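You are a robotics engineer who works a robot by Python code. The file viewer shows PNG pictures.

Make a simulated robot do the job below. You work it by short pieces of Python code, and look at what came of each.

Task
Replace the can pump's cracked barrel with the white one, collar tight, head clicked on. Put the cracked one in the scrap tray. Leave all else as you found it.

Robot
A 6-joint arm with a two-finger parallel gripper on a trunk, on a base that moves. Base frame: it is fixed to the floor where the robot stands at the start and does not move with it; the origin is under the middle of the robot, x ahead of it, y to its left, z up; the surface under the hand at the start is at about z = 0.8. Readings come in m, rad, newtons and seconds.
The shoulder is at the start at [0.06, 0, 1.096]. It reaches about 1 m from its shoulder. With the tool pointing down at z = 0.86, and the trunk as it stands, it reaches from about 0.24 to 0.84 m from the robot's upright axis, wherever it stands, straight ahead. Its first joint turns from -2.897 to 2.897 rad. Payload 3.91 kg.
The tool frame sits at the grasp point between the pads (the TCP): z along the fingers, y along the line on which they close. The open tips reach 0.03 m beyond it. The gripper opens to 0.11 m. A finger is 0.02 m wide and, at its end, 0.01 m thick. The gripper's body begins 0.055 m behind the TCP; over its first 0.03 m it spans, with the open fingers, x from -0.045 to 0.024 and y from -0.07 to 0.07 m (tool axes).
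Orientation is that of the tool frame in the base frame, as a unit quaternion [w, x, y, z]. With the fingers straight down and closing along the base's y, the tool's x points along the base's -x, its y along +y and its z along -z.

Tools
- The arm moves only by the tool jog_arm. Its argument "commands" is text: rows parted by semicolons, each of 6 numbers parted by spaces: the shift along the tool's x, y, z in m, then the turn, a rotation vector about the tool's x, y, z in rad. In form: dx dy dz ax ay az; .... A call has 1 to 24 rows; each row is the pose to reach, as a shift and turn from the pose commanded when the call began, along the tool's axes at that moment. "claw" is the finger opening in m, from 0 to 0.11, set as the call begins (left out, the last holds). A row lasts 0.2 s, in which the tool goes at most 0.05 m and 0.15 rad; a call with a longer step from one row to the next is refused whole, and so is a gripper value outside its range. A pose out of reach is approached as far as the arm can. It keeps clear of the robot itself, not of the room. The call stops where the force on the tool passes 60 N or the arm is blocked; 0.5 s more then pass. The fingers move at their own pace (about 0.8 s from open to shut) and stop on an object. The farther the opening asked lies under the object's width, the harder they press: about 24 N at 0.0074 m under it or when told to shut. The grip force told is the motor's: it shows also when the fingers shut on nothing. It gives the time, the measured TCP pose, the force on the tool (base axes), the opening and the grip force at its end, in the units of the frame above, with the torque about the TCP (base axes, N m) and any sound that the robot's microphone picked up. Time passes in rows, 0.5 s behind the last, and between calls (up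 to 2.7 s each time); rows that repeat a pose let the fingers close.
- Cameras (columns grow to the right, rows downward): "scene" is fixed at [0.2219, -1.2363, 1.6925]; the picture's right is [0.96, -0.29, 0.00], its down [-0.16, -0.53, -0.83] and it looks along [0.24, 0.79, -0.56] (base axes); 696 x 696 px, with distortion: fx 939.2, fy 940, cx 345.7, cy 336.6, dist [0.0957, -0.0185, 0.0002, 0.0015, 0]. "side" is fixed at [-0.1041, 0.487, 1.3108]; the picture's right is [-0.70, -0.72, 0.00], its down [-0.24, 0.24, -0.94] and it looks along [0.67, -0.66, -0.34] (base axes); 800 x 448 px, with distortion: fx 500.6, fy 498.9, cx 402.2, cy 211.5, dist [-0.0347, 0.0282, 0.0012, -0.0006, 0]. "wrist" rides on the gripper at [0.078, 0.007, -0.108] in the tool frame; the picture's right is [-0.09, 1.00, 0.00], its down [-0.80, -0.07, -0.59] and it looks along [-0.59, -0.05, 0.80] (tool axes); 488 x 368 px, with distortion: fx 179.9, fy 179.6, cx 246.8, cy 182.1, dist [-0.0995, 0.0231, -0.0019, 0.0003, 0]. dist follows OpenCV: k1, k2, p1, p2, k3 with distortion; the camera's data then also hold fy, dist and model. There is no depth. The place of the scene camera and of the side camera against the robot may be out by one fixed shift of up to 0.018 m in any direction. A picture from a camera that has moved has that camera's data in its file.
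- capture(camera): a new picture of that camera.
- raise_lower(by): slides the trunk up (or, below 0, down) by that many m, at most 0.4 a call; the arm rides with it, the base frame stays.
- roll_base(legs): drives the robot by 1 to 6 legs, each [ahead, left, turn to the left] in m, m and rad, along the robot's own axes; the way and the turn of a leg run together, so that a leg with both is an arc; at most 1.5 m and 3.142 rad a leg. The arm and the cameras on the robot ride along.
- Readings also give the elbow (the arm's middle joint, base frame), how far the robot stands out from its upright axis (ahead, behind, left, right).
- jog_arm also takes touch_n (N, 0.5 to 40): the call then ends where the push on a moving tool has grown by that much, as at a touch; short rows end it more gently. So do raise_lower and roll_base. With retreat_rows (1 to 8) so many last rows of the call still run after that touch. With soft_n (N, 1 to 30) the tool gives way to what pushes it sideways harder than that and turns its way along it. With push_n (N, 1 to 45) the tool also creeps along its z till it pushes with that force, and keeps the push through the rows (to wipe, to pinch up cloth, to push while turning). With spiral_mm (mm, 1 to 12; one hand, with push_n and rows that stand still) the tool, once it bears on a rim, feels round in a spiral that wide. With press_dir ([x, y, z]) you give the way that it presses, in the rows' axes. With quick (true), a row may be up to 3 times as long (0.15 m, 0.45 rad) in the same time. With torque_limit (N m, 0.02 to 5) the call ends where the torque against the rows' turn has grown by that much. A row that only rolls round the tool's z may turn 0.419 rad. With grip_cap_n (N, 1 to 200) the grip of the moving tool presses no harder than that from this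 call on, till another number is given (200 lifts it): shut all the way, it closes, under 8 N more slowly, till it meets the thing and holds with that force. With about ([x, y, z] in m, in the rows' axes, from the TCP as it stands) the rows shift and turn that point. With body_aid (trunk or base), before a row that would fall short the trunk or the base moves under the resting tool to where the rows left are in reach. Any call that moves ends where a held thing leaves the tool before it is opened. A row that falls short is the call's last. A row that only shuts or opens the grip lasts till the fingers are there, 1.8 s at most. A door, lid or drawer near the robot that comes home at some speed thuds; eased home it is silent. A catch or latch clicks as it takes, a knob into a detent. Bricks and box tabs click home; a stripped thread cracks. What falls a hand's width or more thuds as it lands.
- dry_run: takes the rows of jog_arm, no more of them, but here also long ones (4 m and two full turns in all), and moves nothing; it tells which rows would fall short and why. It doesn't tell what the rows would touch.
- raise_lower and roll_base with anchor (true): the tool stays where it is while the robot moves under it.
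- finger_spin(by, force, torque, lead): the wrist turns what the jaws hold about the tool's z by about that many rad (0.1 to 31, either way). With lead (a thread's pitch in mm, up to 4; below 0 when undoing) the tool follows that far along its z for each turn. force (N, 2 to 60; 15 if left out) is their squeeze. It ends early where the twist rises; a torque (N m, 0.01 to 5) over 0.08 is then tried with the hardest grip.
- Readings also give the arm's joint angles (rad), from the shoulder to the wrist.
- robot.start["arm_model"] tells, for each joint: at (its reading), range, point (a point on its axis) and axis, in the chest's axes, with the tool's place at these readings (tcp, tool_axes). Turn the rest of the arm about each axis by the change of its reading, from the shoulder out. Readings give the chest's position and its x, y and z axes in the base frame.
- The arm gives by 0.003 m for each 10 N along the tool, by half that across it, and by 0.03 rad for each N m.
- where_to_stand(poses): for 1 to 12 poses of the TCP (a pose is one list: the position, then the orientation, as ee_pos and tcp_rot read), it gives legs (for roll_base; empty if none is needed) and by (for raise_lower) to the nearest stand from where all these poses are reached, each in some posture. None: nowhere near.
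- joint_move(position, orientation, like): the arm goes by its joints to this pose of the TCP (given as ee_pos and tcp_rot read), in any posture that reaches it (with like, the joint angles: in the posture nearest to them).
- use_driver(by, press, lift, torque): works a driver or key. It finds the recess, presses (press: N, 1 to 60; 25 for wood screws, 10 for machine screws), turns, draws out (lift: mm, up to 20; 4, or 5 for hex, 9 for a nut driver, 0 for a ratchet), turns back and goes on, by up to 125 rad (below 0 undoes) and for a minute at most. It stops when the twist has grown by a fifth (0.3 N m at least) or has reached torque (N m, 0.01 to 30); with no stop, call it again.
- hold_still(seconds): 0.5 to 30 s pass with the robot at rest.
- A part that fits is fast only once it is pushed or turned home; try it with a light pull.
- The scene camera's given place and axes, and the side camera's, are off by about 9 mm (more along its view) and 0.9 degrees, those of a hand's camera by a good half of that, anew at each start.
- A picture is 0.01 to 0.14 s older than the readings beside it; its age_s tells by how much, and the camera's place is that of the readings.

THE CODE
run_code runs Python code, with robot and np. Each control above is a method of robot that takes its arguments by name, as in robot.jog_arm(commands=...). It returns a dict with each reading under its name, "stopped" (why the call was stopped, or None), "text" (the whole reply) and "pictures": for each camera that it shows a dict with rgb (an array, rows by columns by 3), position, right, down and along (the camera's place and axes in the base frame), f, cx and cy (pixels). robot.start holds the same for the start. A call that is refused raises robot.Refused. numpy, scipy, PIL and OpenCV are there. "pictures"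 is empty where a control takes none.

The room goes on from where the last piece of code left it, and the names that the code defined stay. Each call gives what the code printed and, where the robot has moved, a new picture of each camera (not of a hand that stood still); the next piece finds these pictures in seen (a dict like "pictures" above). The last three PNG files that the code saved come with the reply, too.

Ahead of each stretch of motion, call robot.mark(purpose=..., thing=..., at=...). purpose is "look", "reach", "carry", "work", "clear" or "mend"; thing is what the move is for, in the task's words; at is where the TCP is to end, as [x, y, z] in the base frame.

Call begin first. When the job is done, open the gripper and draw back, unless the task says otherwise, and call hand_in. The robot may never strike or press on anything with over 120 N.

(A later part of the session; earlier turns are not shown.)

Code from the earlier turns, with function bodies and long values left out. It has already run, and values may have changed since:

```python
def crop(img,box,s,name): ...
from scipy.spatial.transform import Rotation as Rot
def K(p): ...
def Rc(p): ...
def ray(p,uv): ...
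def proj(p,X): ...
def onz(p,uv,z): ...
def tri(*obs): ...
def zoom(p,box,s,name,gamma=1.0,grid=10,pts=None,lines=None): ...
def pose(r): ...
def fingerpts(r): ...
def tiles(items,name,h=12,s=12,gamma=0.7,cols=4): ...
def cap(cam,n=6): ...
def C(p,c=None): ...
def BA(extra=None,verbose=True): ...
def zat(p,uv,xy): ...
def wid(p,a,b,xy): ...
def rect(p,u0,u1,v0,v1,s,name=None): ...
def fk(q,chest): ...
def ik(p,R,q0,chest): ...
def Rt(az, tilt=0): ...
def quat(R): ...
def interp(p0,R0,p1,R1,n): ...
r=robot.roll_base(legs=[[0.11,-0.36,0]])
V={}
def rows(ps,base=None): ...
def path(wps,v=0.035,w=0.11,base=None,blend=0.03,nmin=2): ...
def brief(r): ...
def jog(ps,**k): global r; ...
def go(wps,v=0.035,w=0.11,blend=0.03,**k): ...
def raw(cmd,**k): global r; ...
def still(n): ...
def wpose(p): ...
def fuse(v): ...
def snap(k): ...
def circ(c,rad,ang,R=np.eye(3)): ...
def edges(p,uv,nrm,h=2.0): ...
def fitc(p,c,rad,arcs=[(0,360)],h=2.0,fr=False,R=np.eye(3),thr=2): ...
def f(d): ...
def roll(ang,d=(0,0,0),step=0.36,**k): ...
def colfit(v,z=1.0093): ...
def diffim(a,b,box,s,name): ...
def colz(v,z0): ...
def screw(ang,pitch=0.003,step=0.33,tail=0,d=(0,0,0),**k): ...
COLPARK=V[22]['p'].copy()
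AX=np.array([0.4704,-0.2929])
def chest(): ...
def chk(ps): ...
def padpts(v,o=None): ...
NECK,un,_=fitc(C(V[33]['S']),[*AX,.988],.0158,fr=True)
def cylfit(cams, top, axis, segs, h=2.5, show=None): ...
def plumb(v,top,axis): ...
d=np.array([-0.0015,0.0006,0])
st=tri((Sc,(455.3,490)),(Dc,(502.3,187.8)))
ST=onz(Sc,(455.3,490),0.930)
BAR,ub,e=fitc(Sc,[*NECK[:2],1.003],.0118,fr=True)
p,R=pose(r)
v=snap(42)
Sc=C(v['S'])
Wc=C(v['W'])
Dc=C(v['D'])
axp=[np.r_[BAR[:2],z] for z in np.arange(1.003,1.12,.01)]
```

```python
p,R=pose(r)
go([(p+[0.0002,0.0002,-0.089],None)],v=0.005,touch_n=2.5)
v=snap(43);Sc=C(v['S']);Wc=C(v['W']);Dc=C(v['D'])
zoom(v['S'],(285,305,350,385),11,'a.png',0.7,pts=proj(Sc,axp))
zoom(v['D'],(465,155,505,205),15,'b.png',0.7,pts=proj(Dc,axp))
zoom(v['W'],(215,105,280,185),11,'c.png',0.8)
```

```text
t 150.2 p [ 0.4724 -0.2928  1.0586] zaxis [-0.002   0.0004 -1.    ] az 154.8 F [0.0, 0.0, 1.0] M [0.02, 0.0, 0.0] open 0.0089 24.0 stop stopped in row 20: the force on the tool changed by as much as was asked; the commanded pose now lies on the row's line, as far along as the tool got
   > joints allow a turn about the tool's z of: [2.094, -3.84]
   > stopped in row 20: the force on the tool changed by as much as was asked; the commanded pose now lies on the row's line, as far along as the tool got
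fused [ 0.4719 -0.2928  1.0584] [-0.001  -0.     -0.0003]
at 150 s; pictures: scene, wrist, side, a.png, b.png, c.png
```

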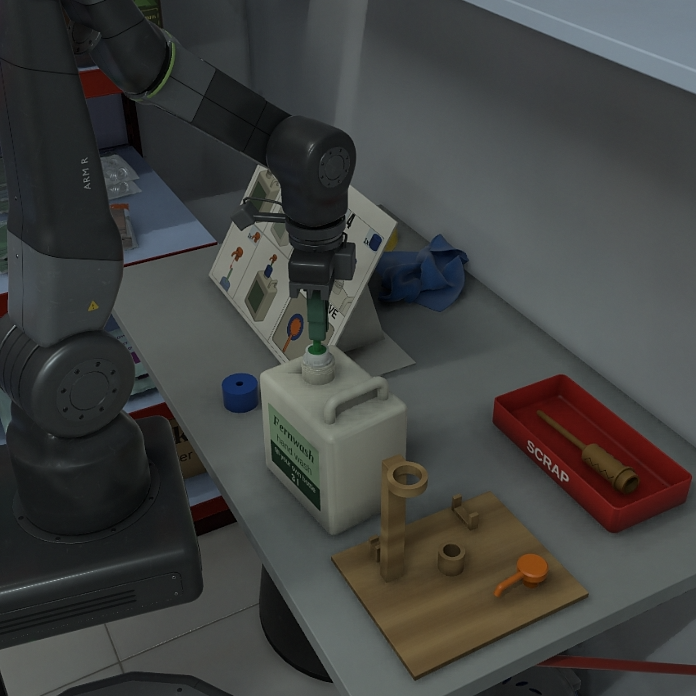

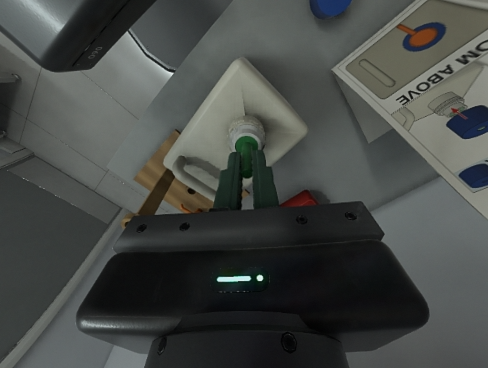

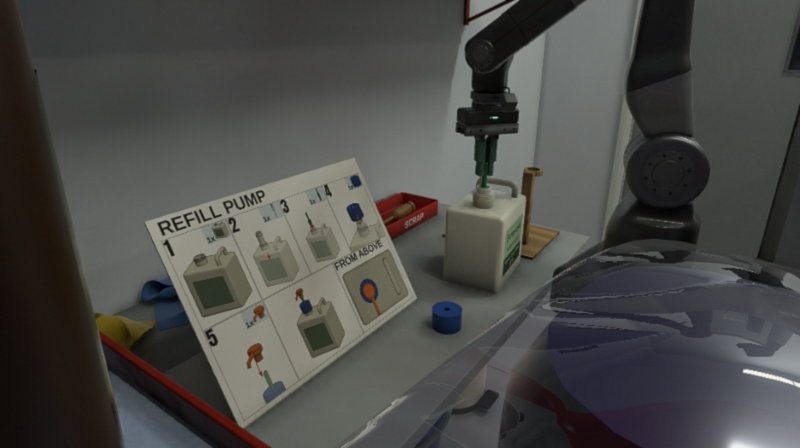

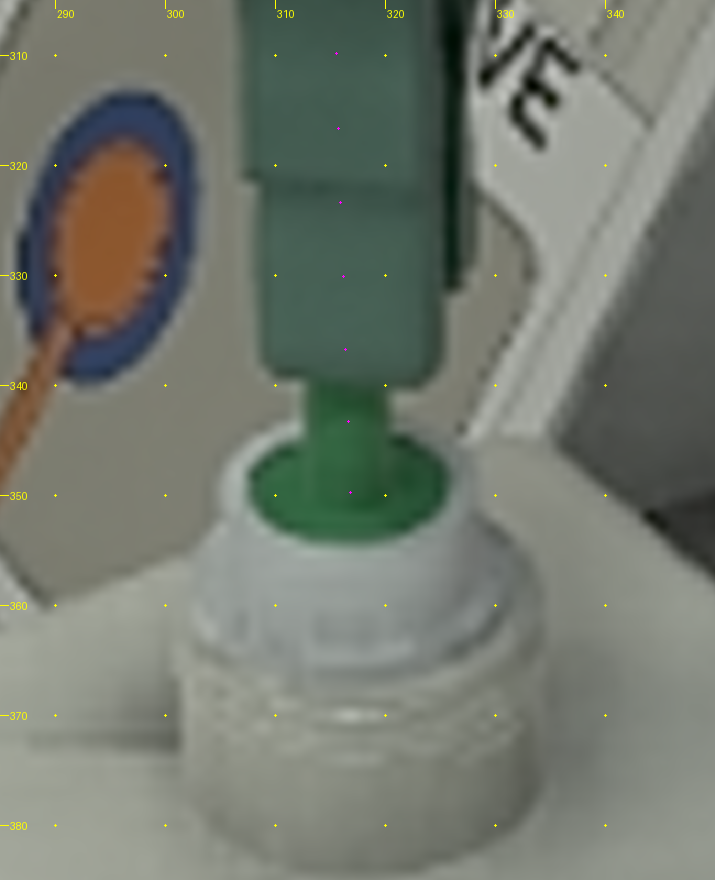

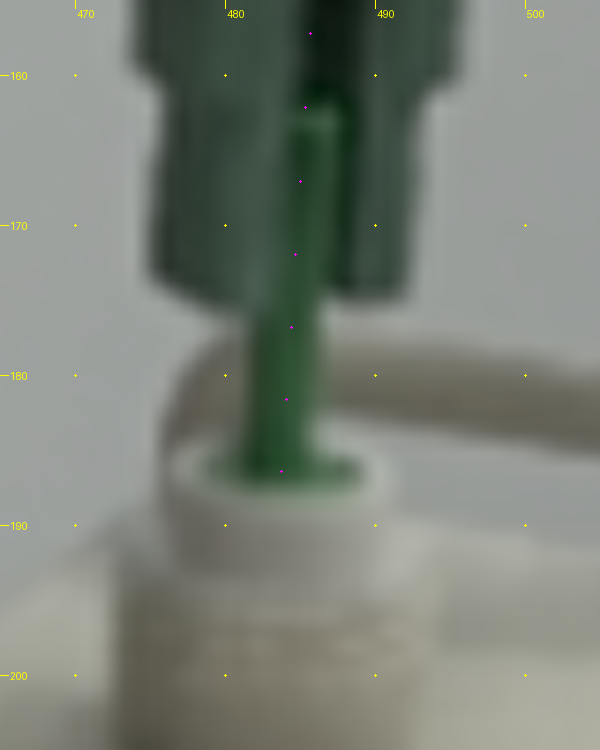

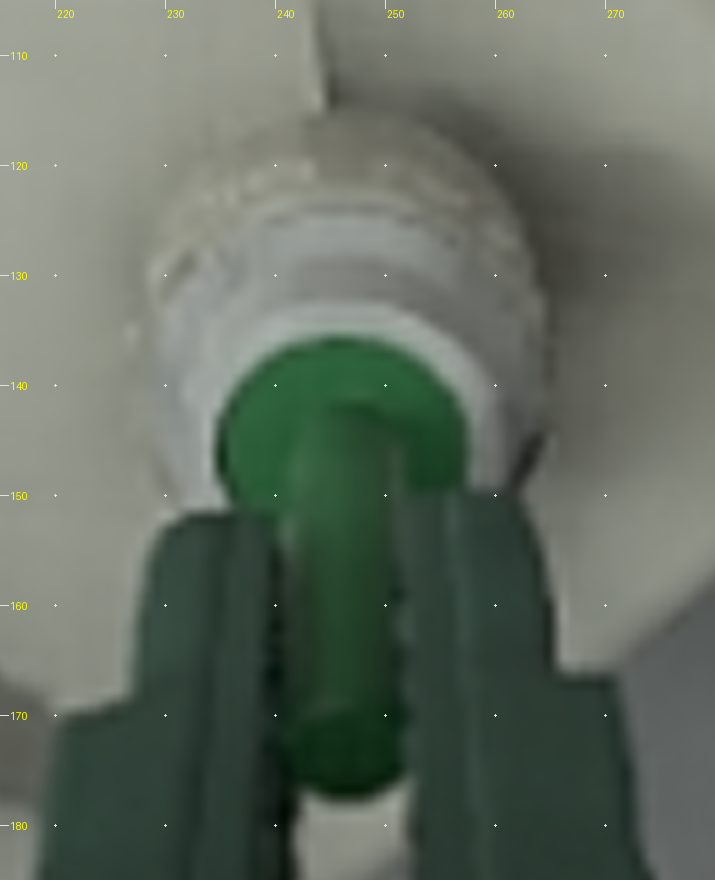

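```python
Sc=C(V[43]['S']);Dc=C(V[43]['D'])
c1,u1,_=fitc(Sc,[*COLPARK[:2],0.835],.0264,[(0,170)],fr=True)
c2,u2,_=fitc(Dc,[*COLPARK[:2],0.835],.0264,[(225,395)],fr=True)
print(tri((Sc,u1),(Dc,u2)))
CP=COLPARK[:2]+[-0.0005,0]
p,R=pose(r)
robot.mark(purpose='clear',thing='plunger',at=list(p))
raw(still(1),claw=0.072)
robot.mark(purpose='reach',thing='collar',at=[*CP,0.838])
p,R=pose(r)
go([(p+[0,0,.065],None),([*CP,1.11],Rt(215)),([*CP,0.875],Rt(232))],v=0.04,w=0.13,blend=0.04)
v=snap(44)
e=colfit(v,0.835)
zoom(v['W'],(190,100,310,220),7,'a.png',0.7,pts=e)
zoom(v['S'],(285,305,350,385),11,'b.png',0.7)
```

```text
fit [ 0.3958 -0.1079  0.835 ] d 0.0532 px [239.11 383.07] n 34 rms 0.08
  fit [ 0.3938 -0.1034  0.835 ] d 0.0528 px [446.61 308.67] n 34 rms 0.09
(array([ 0.396 , -0.1057,  0.8332]), [0.0002, 0.0002])
t 151.1 p [ 0.4725 -0.2925  1.0579] zaxis [-0.002   0.0004 -1.    ] az 154.8 F [-0.6, -0.2, -0.3] M [-0.02, 0.03, -0.02] open 0.0721 0.1 stop None
   > mean force: [0.14, -0.02, 0.39]
   > joints allow a turn about the tool's z of: [2.094, -3.84]
t 155.0 p [ 0.3946 -0.1049  0.8748] zaxis [ 0.0035 -0.0027 -1.    ] az 231.8 F [0.6, -0.3, 0.5] M [0.02, 0.02, 0.01] open 0.0721 0.0 stop None
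   > joints allow a turn about the tool's z of: [2.793, -3.142]
fused [ 0.3956 -0.1052  0.8748] [ 0.002  -0.0007  0.    ]
  fit [ 0.396  -0.1051  0.835 ] d 0.0529 px [246.8  155.43] n 40 rms 0.11
collar in tool [-0.0003 -0.0001  0.0398] world [ 0.0003  0.0001 -0.0398]
at 155 s; pictures: scene, wrist, side, a.png, b.png
```

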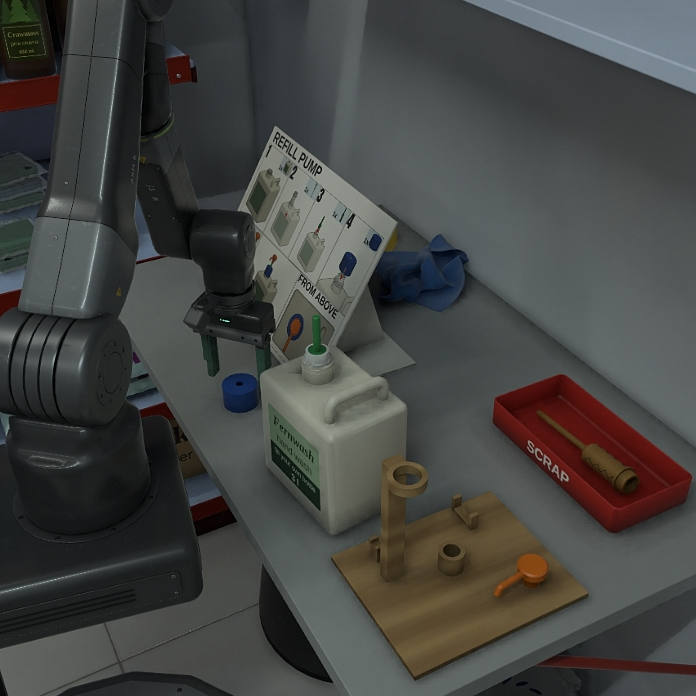

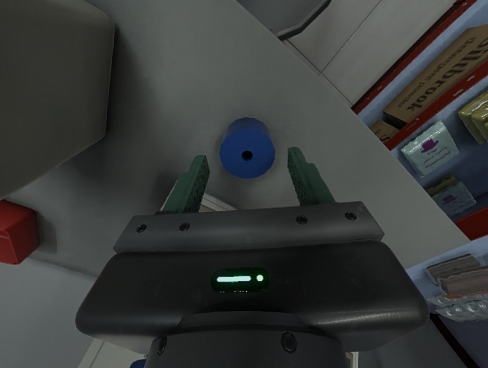

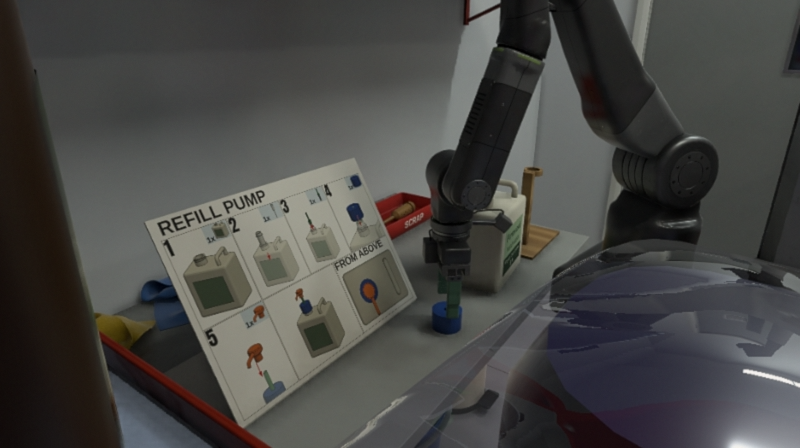

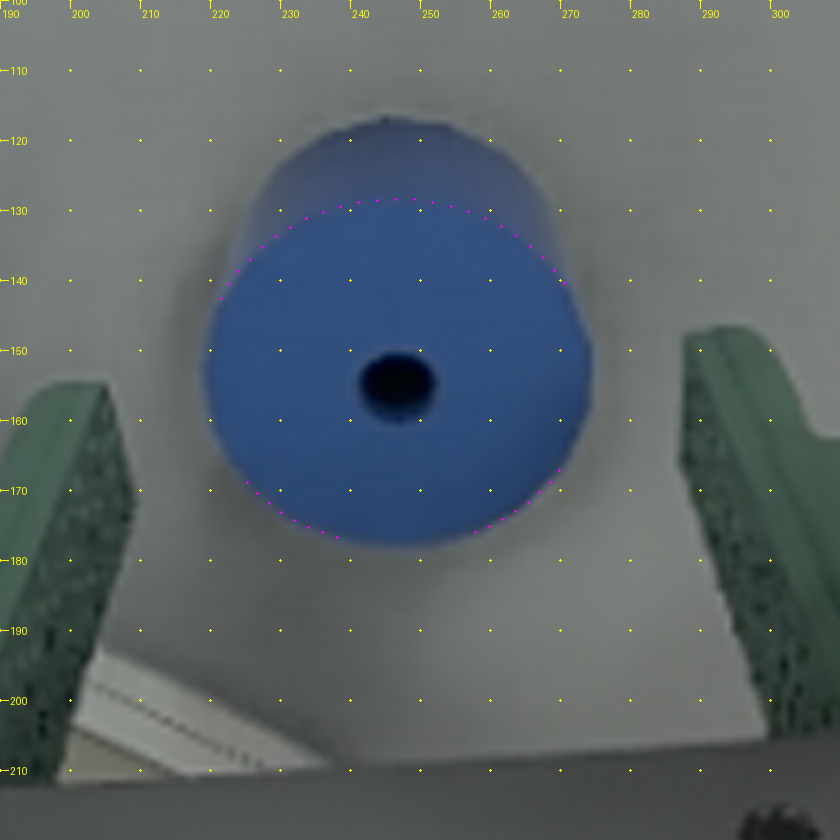

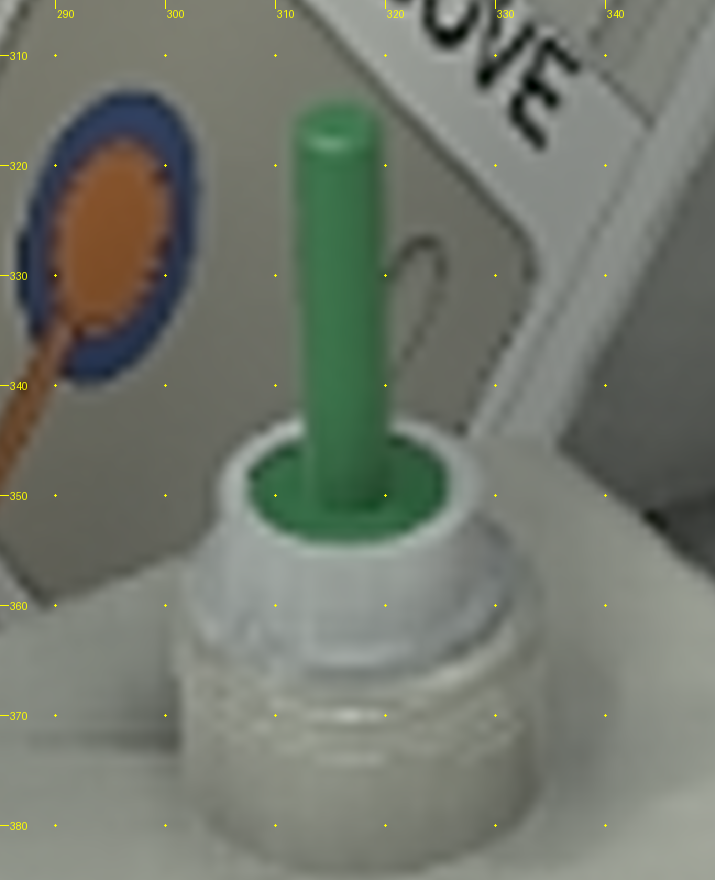

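```python
p,R=pose(r)
go([(p+[0.0002,0,-0.0365],Rot.from_matrix([R,Rt(232),Rt(232)]).mean().as_matrix())],v=0.015,claw=0.066)
raw(still(1),claw=0.0)
v=snap(45); e=colfit(v,0.8345)
assert 0.05<r['opening']<0.056
robot.mark(purpose='carry',thing='collar',at=[*AX,1.022])
p,R=pose(r)
ps=path([(p+[0,0,.05],None),([p[0],p[1],1.125],Rt(290)),([*AX,1.125],Rt(345)),([*AX,1.098],None)],v=0.035,w=0.135,blend=0.05)
print(len(ps));jog(ps)
v=snap(46);Sc=C(v['S']);Wc=C(v['W']);Dc=C(v['D'])
e=colfit(v,v['p'][2]-.0036)
zoom(v['S'],(280,265,355,385),8,'a.png',0.7,pts=proj(Sc,axp))
zoom(v['D'],(460,125,515,210),12,'b.png',0.7,pts=proj(Dc,axp))
zoom(v['W'],(200,95,295,210),9,'c.png',0.8,pts=e)
```

```text
t 156.9 p [ 0.3961 -0.1057  0.8393] zaxis [ 0.0035 -0.0027 -1.    ] az 231.8 F [0.3, -0.1, 0.0] M [0.01, -0.01, 0.02] open 0.0664 0.1 stop None
   > joints allow a turn about the tool's z of: [2.793, -3.142]
t 158.3 p [ 0.3964 -0.1055  0.8392] zaxis [ 0.0036  0.0017 -1.    ] az 231.8 F [-0.3, -1.7, 0.0] M [-0.01, 0.01, 0.02] open 0.0537 23.9 stop None
   > mean force: [0.23, 0.04, 0.15]
   > joints allow a turn about the tool's z of: [2.793, -3.142]
fused [ 0.3966 -0.1056  0.839 ] [ 0.0004 -0.0002 -0.0004]
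  fit [ 0.3962 -0.1059  0.8345] d 0.0525 px [246.67 175.87] n 38 rms 0.12
collar in tool [0.0005 0.0001 0.0045] world [-0.0004 -0.0003 -0.0045]
18
t 162.8 p [ 0.4712 -0.2931  1.0976] zaxis [-0.0084 -0.0029 -1.    ] az 345.2 F [0.6, -0.5, -0.8] M [-0.01, -0.01, 0.0] open 0.0537 23.6 stop None
   > joints allow a turn about the tool's z of: [5.411, -0.524]
fused [ 0.4724 -0.2938  1.0973] [ 0.0024 -0.0015 -0.0006]
  fit [ 0.4732 -0.2945  1.0937] d 0.0521 px [246.97 175.99] n 37 rms 0.10
collar in tool [0.001  0.0004 0.0036] world [ 0.0009 -0.0007 -0.0036]
at 163 s; pictures: scene, wrist, side, a.png, b.png, c.png
```

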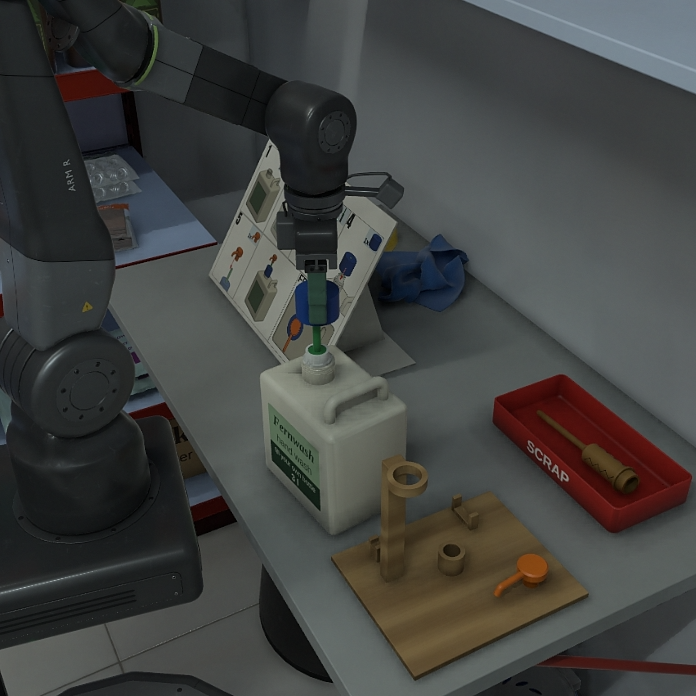

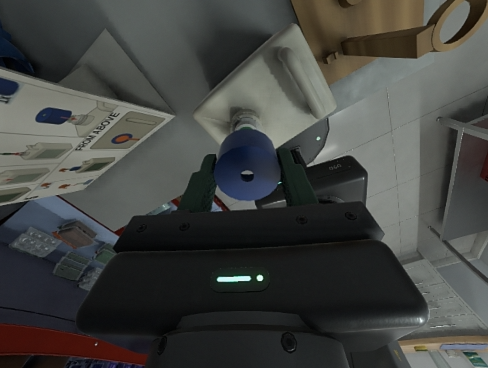

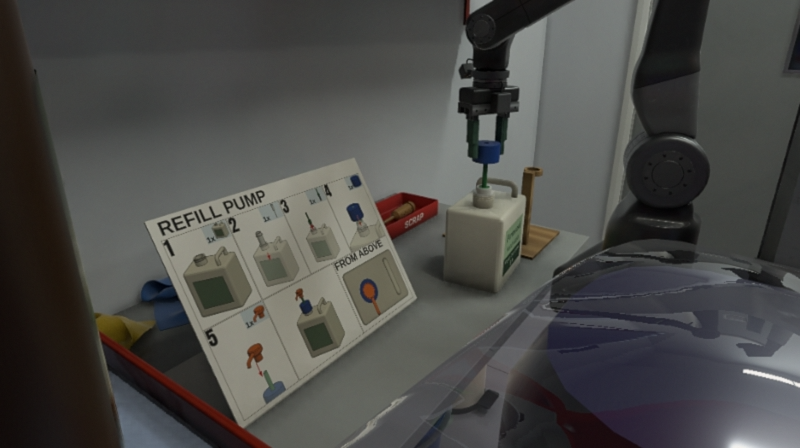

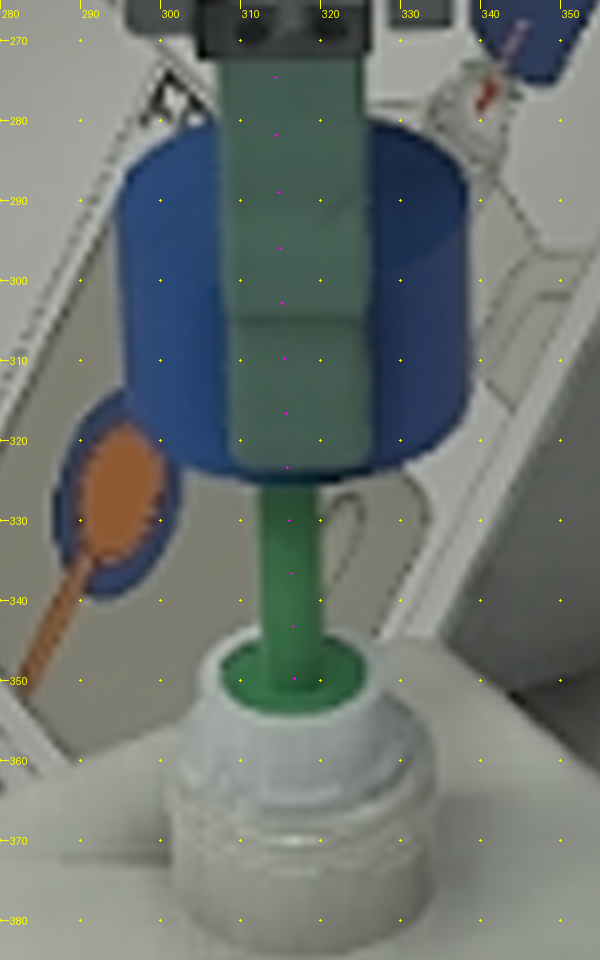

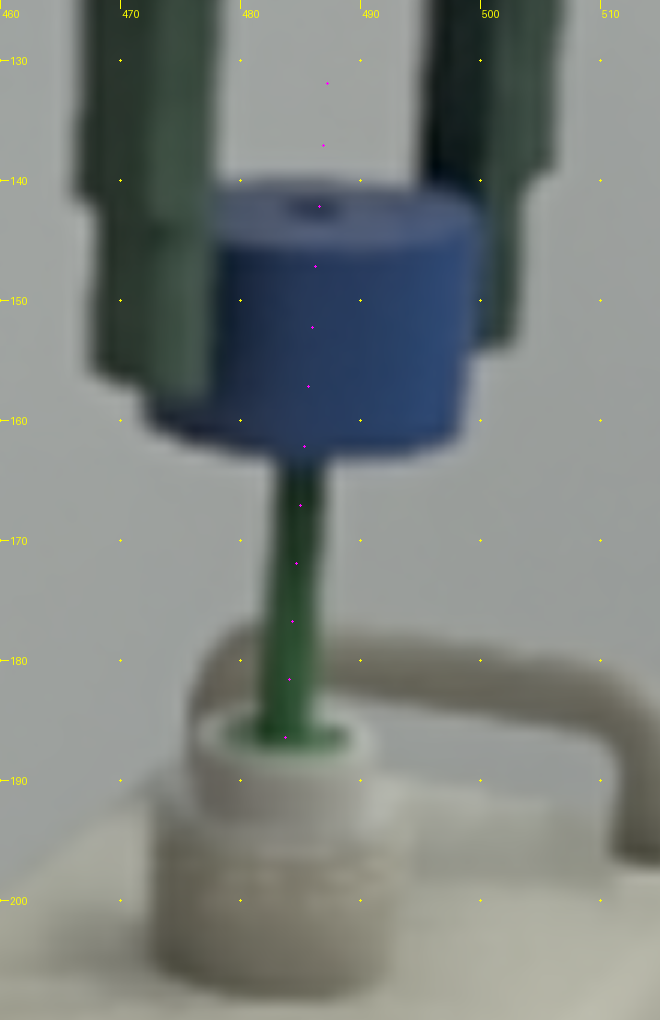

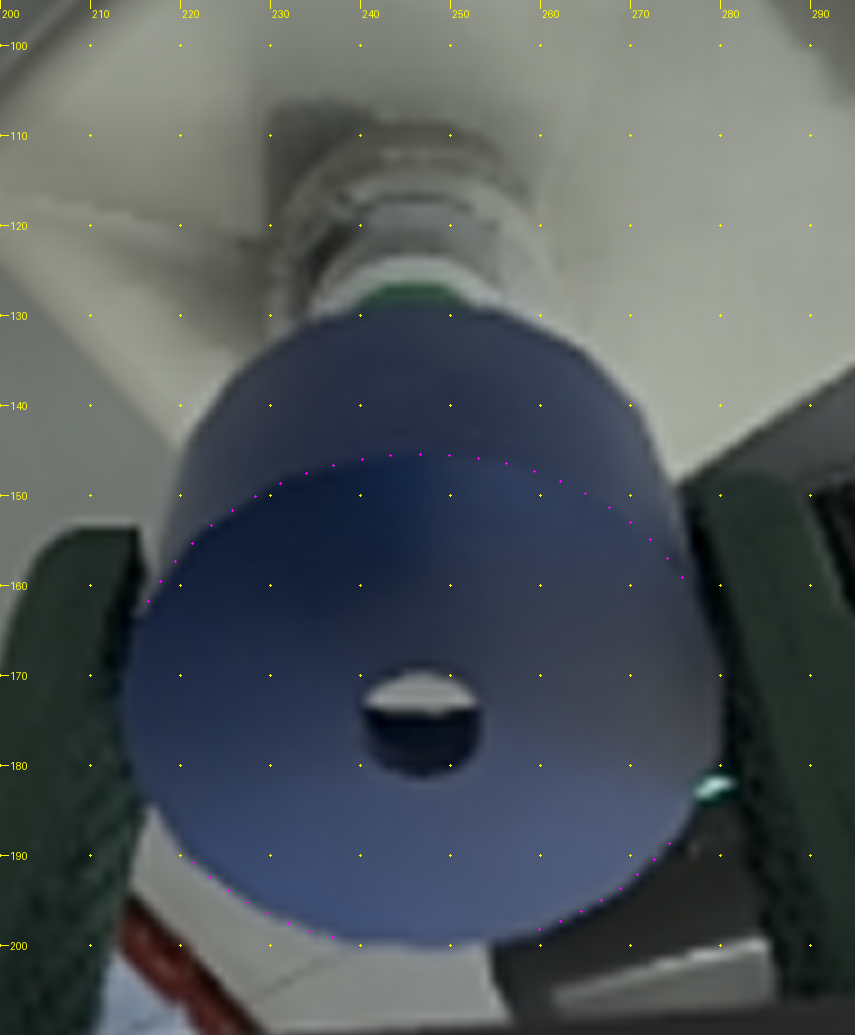

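```python
p,R=pose(r); print(V[46]['R'][:,2])
d=np.array([-0.0023,0.0015,0])
Rm=Rt(345)@V[46]['R'].T@R
go([(p+d+[0,0,-.012],Rm),(p+d+[0,0,-0.08],None)],v=0.005,blend=.003,touch_n=2.5)
v=snap(47);Sc=C(v['S']);Wc=C(v['W']);Dc=C(v['D'])
zoom(v['S'],(280,295,355,385),10,'a.png',0.7,pts=proj(Sc,axp))
zoom(v['D'],(460,145,515,210),14,'b.png',0.7,pts=proj(Dc,axp))
zoom(v['W'],(200,95,295,210),9,'c.png',0.7)
```

```text
[-0.0067 -0.0038 -1.    ]
t 166.7 p [ 0.4698 -0.2908  1.0294] zaxis [ 0.0062  0.0012 -1.    ] az 345.1 F [-0.6, -0.4, 3.0] M [-0.05, 0.0, 0.0] open 0.0537 24.1 stop stopped in row 17: the force on the tool changed by as much as was asked; the commanded pose now lies on the row's line, as far along as the tool got
   > joints allow a turn about the tool's z of: [5.411, -0.524]
   > stopped in row 17: the force on the tool changed by as much as was asked; the commanded pose now lies on the row's line, as far along as the tool got
fused [ 0.4698 -0.2907  1.0289] [-0.      0.0001 -0.001 ]
at 167 s; pictures: scene, wrist, side, a.png, b.png, c.png
```

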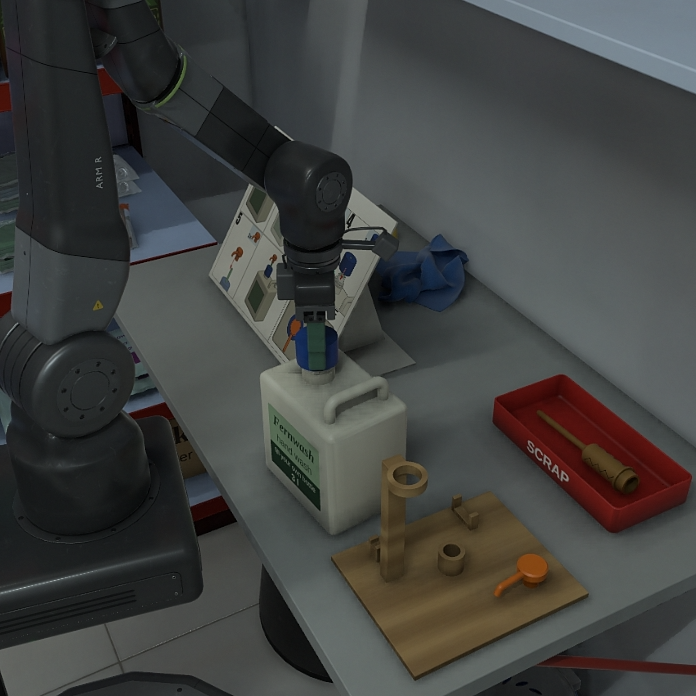

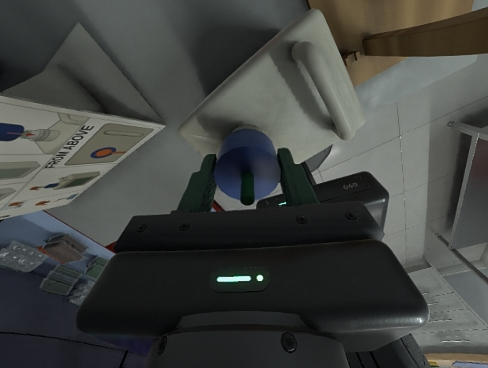

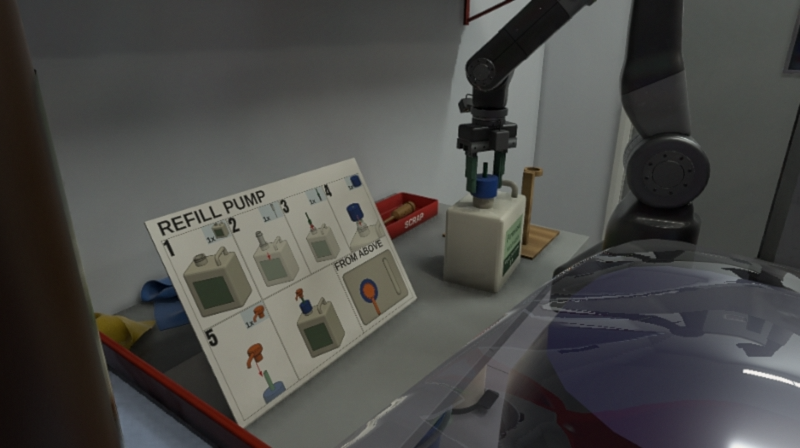

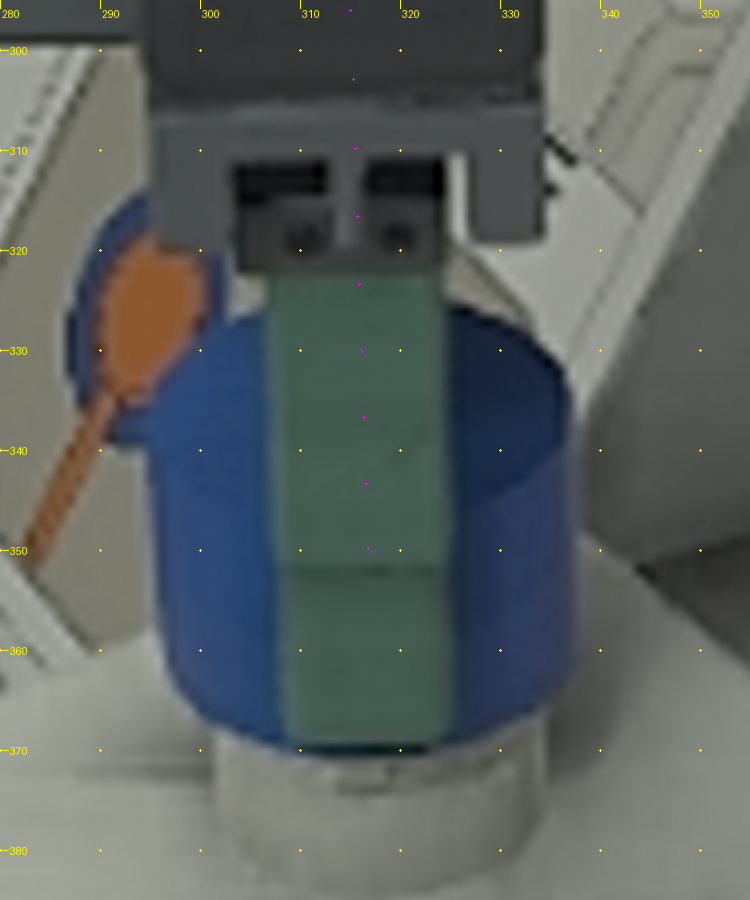

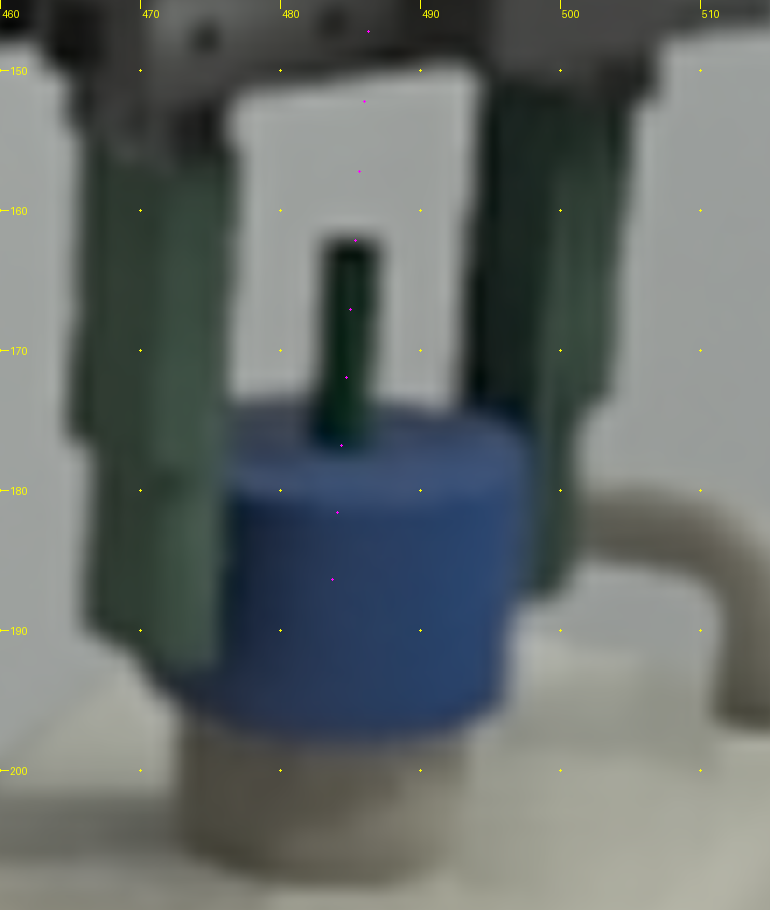

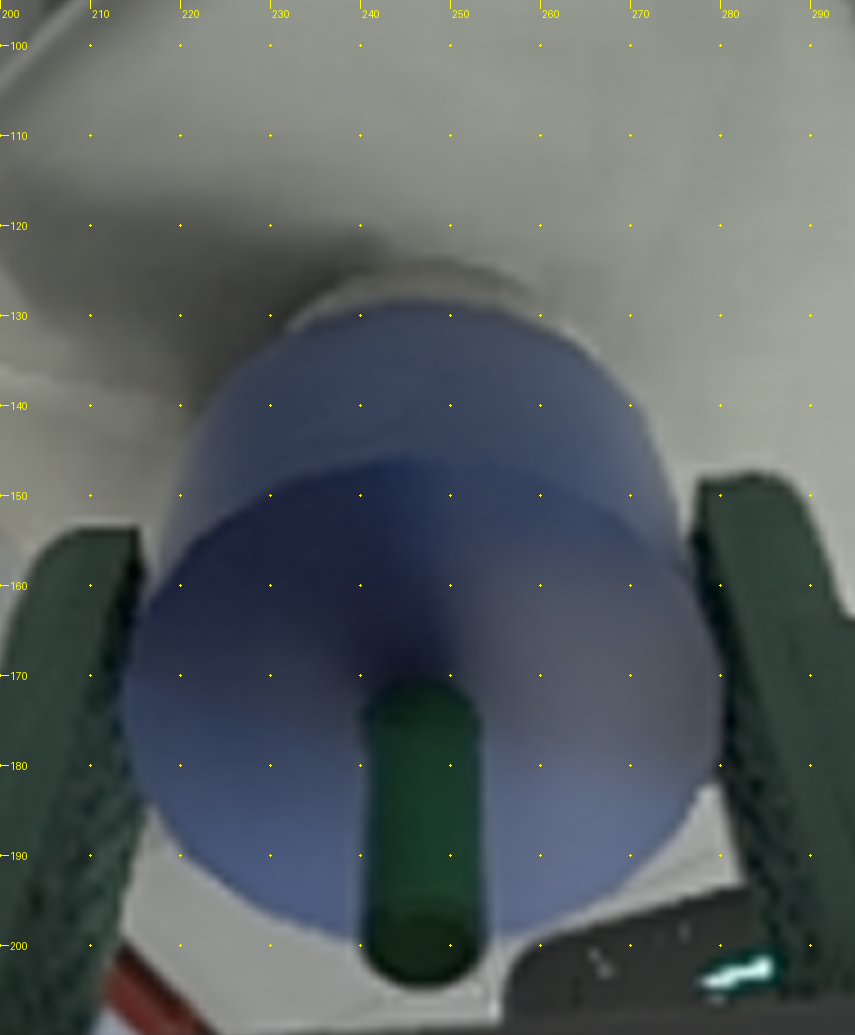

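```python
import io,contextlib
def coltilt(v,z=0.0036):
    Wc=C(v['W']);R=v['R'];p=v['p']
    with contextlib.redirect_stdout(io.StringIO()):
        a,_,_=fitc(Wc,p+R@[0.0005,0,z],.0264,[(-60,60),(120,160),(200,240)],R=R,h=2.5)
        b,_,_=fitc(Wc,p+R@[0.0005,0,z+.0355],.0264,[(-60,60)],R=R,h=2.5)
    a=R.T@(a-p);b=R.T@(b-p);t=(b-a)/.0355
    print('top',a,'bot',b,'tilt in hand',t[:2],'world',(R@t)[:2],'bottom world',p+R@b)
for k in(10,12,16,19,21,45,46,47): print(k,end=' ');coltilt(V[k])
for k,z in((8,.974),(19,.982),(20,.9845),(47,.989)):
    print(k); cylfit([C(V[k]['S']),C(V[k]['D'])],[.471,-.2927,z+.0355],[0,0,-1],[(0,.004,.032,.0264),(1,.028,.034,.0264)])
```

```text
10 top [0.0008 0.0001 0.0036] bot [ 0.0006 -0.0001  0.0391] tilt in hand [-0.0045 -0.0044] world [-0.0057 -0.0021] bottom world [ 0.4707 -0.2934  0.9735]
12 top [0.0008 0.0002 0.0036] bot [ 0.0004 -0.0001  0.0391] tilt in hand [-0.01   -0.0078] world [-0.0093  0.0069] bottom world [ 0.4707 -0.2919  0.9776]
16 top [0.0004 0.0001 0.0036] bot [ 0.0005 -0.      0.0391] tilt in hand [ 0.0011 -0.0029] world [0.0012 0.0041] bottom world [ 0.4698 -0.2926  0.9792]
19 top [0.0007 0.0001 0.0036] bot [ 0.0007 -0.0001  0.0391] tilt in hand [-0.0021 -0.0062] world [-0.0047  0.0055] bottom world [ 0.4706 -0.293   0.9808]
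21 top [0.0005 0.0001 0.0036] bot [-0.0001 -0.      0.0391] tilt in hand [-0.0149 -0.0036] world [ 0.0154 -0.0021] bottom world [ 0.47   -0.293   1.0675]
45 top [0.0008 0.0001 0.0036] bot [0.0001 0.0001 0.0391] tilt in hand [-0.019  -0.0002] world [0.0151 0.0165] bottom world [ 0.3966 -0.1055  0.7999]
46 top [0.0007 0.0001 0.0036] bot [0.0001 0.0001 0.0391] tilt in hand [-0.015  -0.0002] world [-0.0211  0.0002] bottom world [ 0.4723 -0.2941  1.0582]
47 top [0.0004 0.0002 0.0036] bot [0.0003 0.     0.0391] tilt in hand [-0.0014 -0.0063] world [0.006  0.0091] bottom world [ 0.4703 -0.2907  0.9898]
8
cyl top [ 0.4711 -0.2936  1.0095] axis [-0.0202  0.0274 -0.9994] n [6, 10] res 0.01
19
cyl top [ 0.4713 -0.2914  1.0175] axis [-0.026  -0.0308 -0.9992] n [10, 10] res 0.01
20
cyl top [ 0.4721 -0.2941  1.02  ] axis [-0.0086 -0.0193 -0.9998] n [2, 10] res 0.00
47
cyl top [ 0.4695 -0.2905  1.0245] axis [ 0.0232 -0.022  -0.9995] n [10, 2] res 0.05
at 167 s; pictures: none, as the robot has not moved
```

```python
p,R=pose(r); print(V[47]['R'][:,2])
Rm=Rot.from_matrix([Rt(345)@V[47]['R'].T@R,R]).mean().as_matrix()
d=np.array([0.0007,-0.0018,0])
jog([(p+d,Rm),(p+d+[0,0,-.001],Rm)]+[(p+d+[0,0,-z],Rm) for z in(.003,.005,.007,.009)],touch_n=4)
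v=snap(48);coltilt(v);print(colz(v,.984))
zoom(v['S'],(280,295,355,385),10,'a.png',0.7)
```

```text
[ 0.0057  0.0026 -1.    ]
t 168.2 p [ 0.4694 -0.2923  1.0252] zaxis [ 0.0042  0.0015 -1.    ] az 345.1 F [-0.8, -0.2, 1.1] M [-0.06, 0.07, 0.01] open 0.0537 23.8 stop stopped in row 5: the force on the tool changed by as much as was asked; the commanded pose now lies on the row's line, as far along as the tool got
   > joints allow a turn about the tool's z of: [5.411, -0.524]
   > stopped in row 5: the force on the tool changed by as much as was asked; the commanded pose now lies on the row's line, as far along as the tool got
fused [ 0.4708 -0.2926  1.0247] [ 0.0028 -0.0007 -0.0009]
top [0.0008 0.0002 0.0036] bot [0.0002 0.     0.0391] tilt in hand [-0.0171 -0.0053] world [-0.0115  0.0117] bottom world [ 0.4711 -0.2926  0.9856]
  fit [ 0.4704 -0.2939  0.984 ] d 0.0528 px [317.5  362.36] n 13 rms 0.10
0.9829017665350374
at 168 s; pictures: scene, wrist, side, a.png
```

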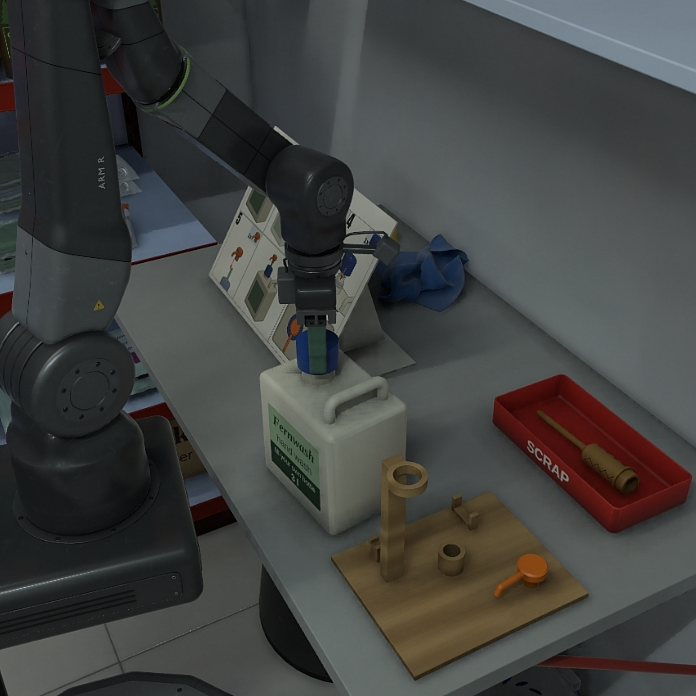

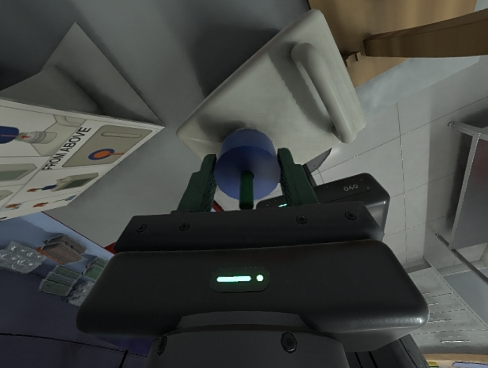

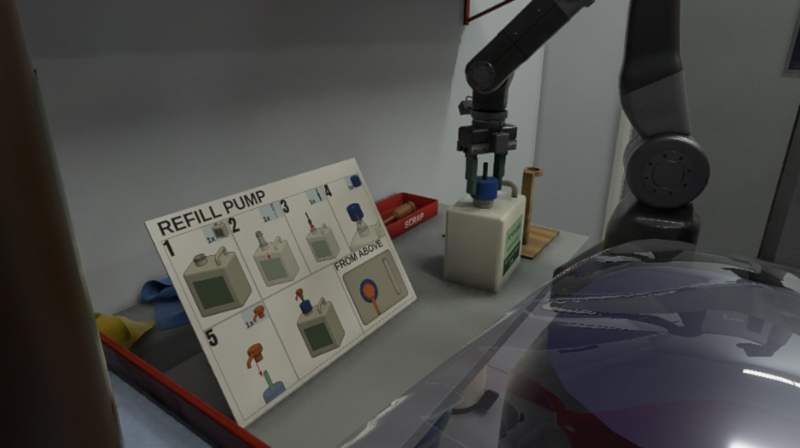

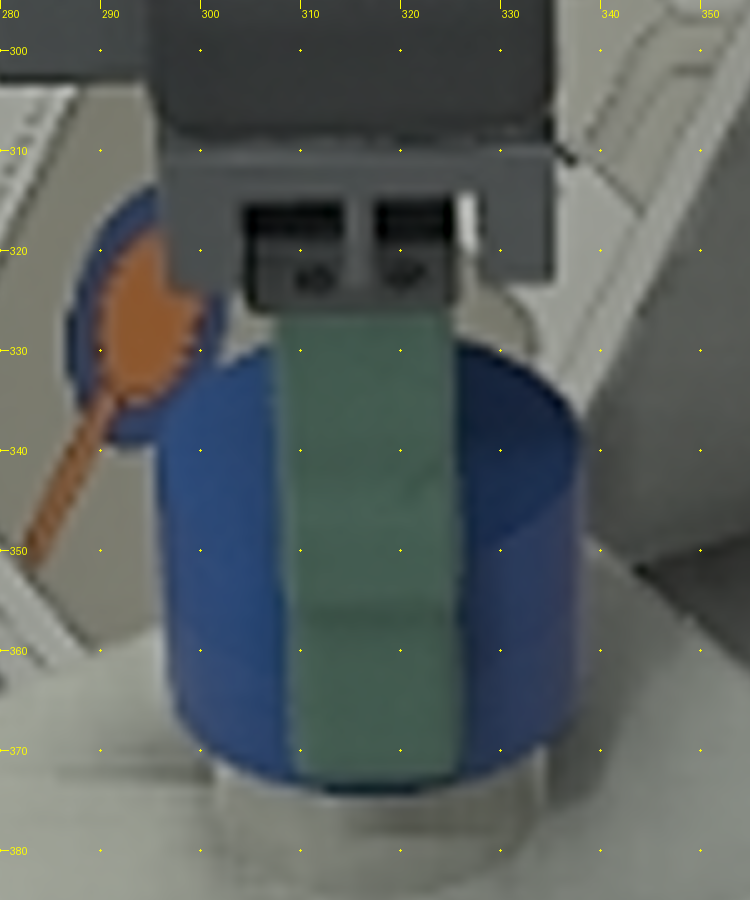

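```python
robot.mark(purpose='work',thing='collar',at=[*AX,1.014])
screw(5.3,pitch=0.002,step=0.3,push_n=4,torque_limit=0.3)
v=snap(49);coltilt(v);print(colz(v,.981))
zoom(v['S'],(280,295,355,385),10,'a.png',0.7)
diffim(V[49]['S'],V[44]['S'],(240,290,440,550),3,'b.png')
```

```text
t 172.7 p [ 0.4703 -0.292   1.0218] zaxis [-0.0014  0.0037 -1.    ] az 41.1 F [2.5, -2.3, 3.9] M [-0.02, 0.02, 0.06] open 0.0537 24.4 stop None
   > joints allow a turn about the tool's z of: [0.0, -5.76]
fused [ 0.4704 -0.2924  1.0214] [ 0.0002 -0.0007 -0.0009]
top [0.0008 0.     0.0036] bot [0.0005 0.0002 0.0391] tilt in hand [-0.0082  0.0041] world [-0.0052 -0.0046] bottom world [ 0.4708 -0.292   0.9823]
  fit [ 0.4709 -0.294   0.981 ] d 0.0528 px [317.94 364.22] n 12 rms 0.06
0.9802133711108164
at 173 s; pictures: scene, wrist, side, a.png, b.png
```

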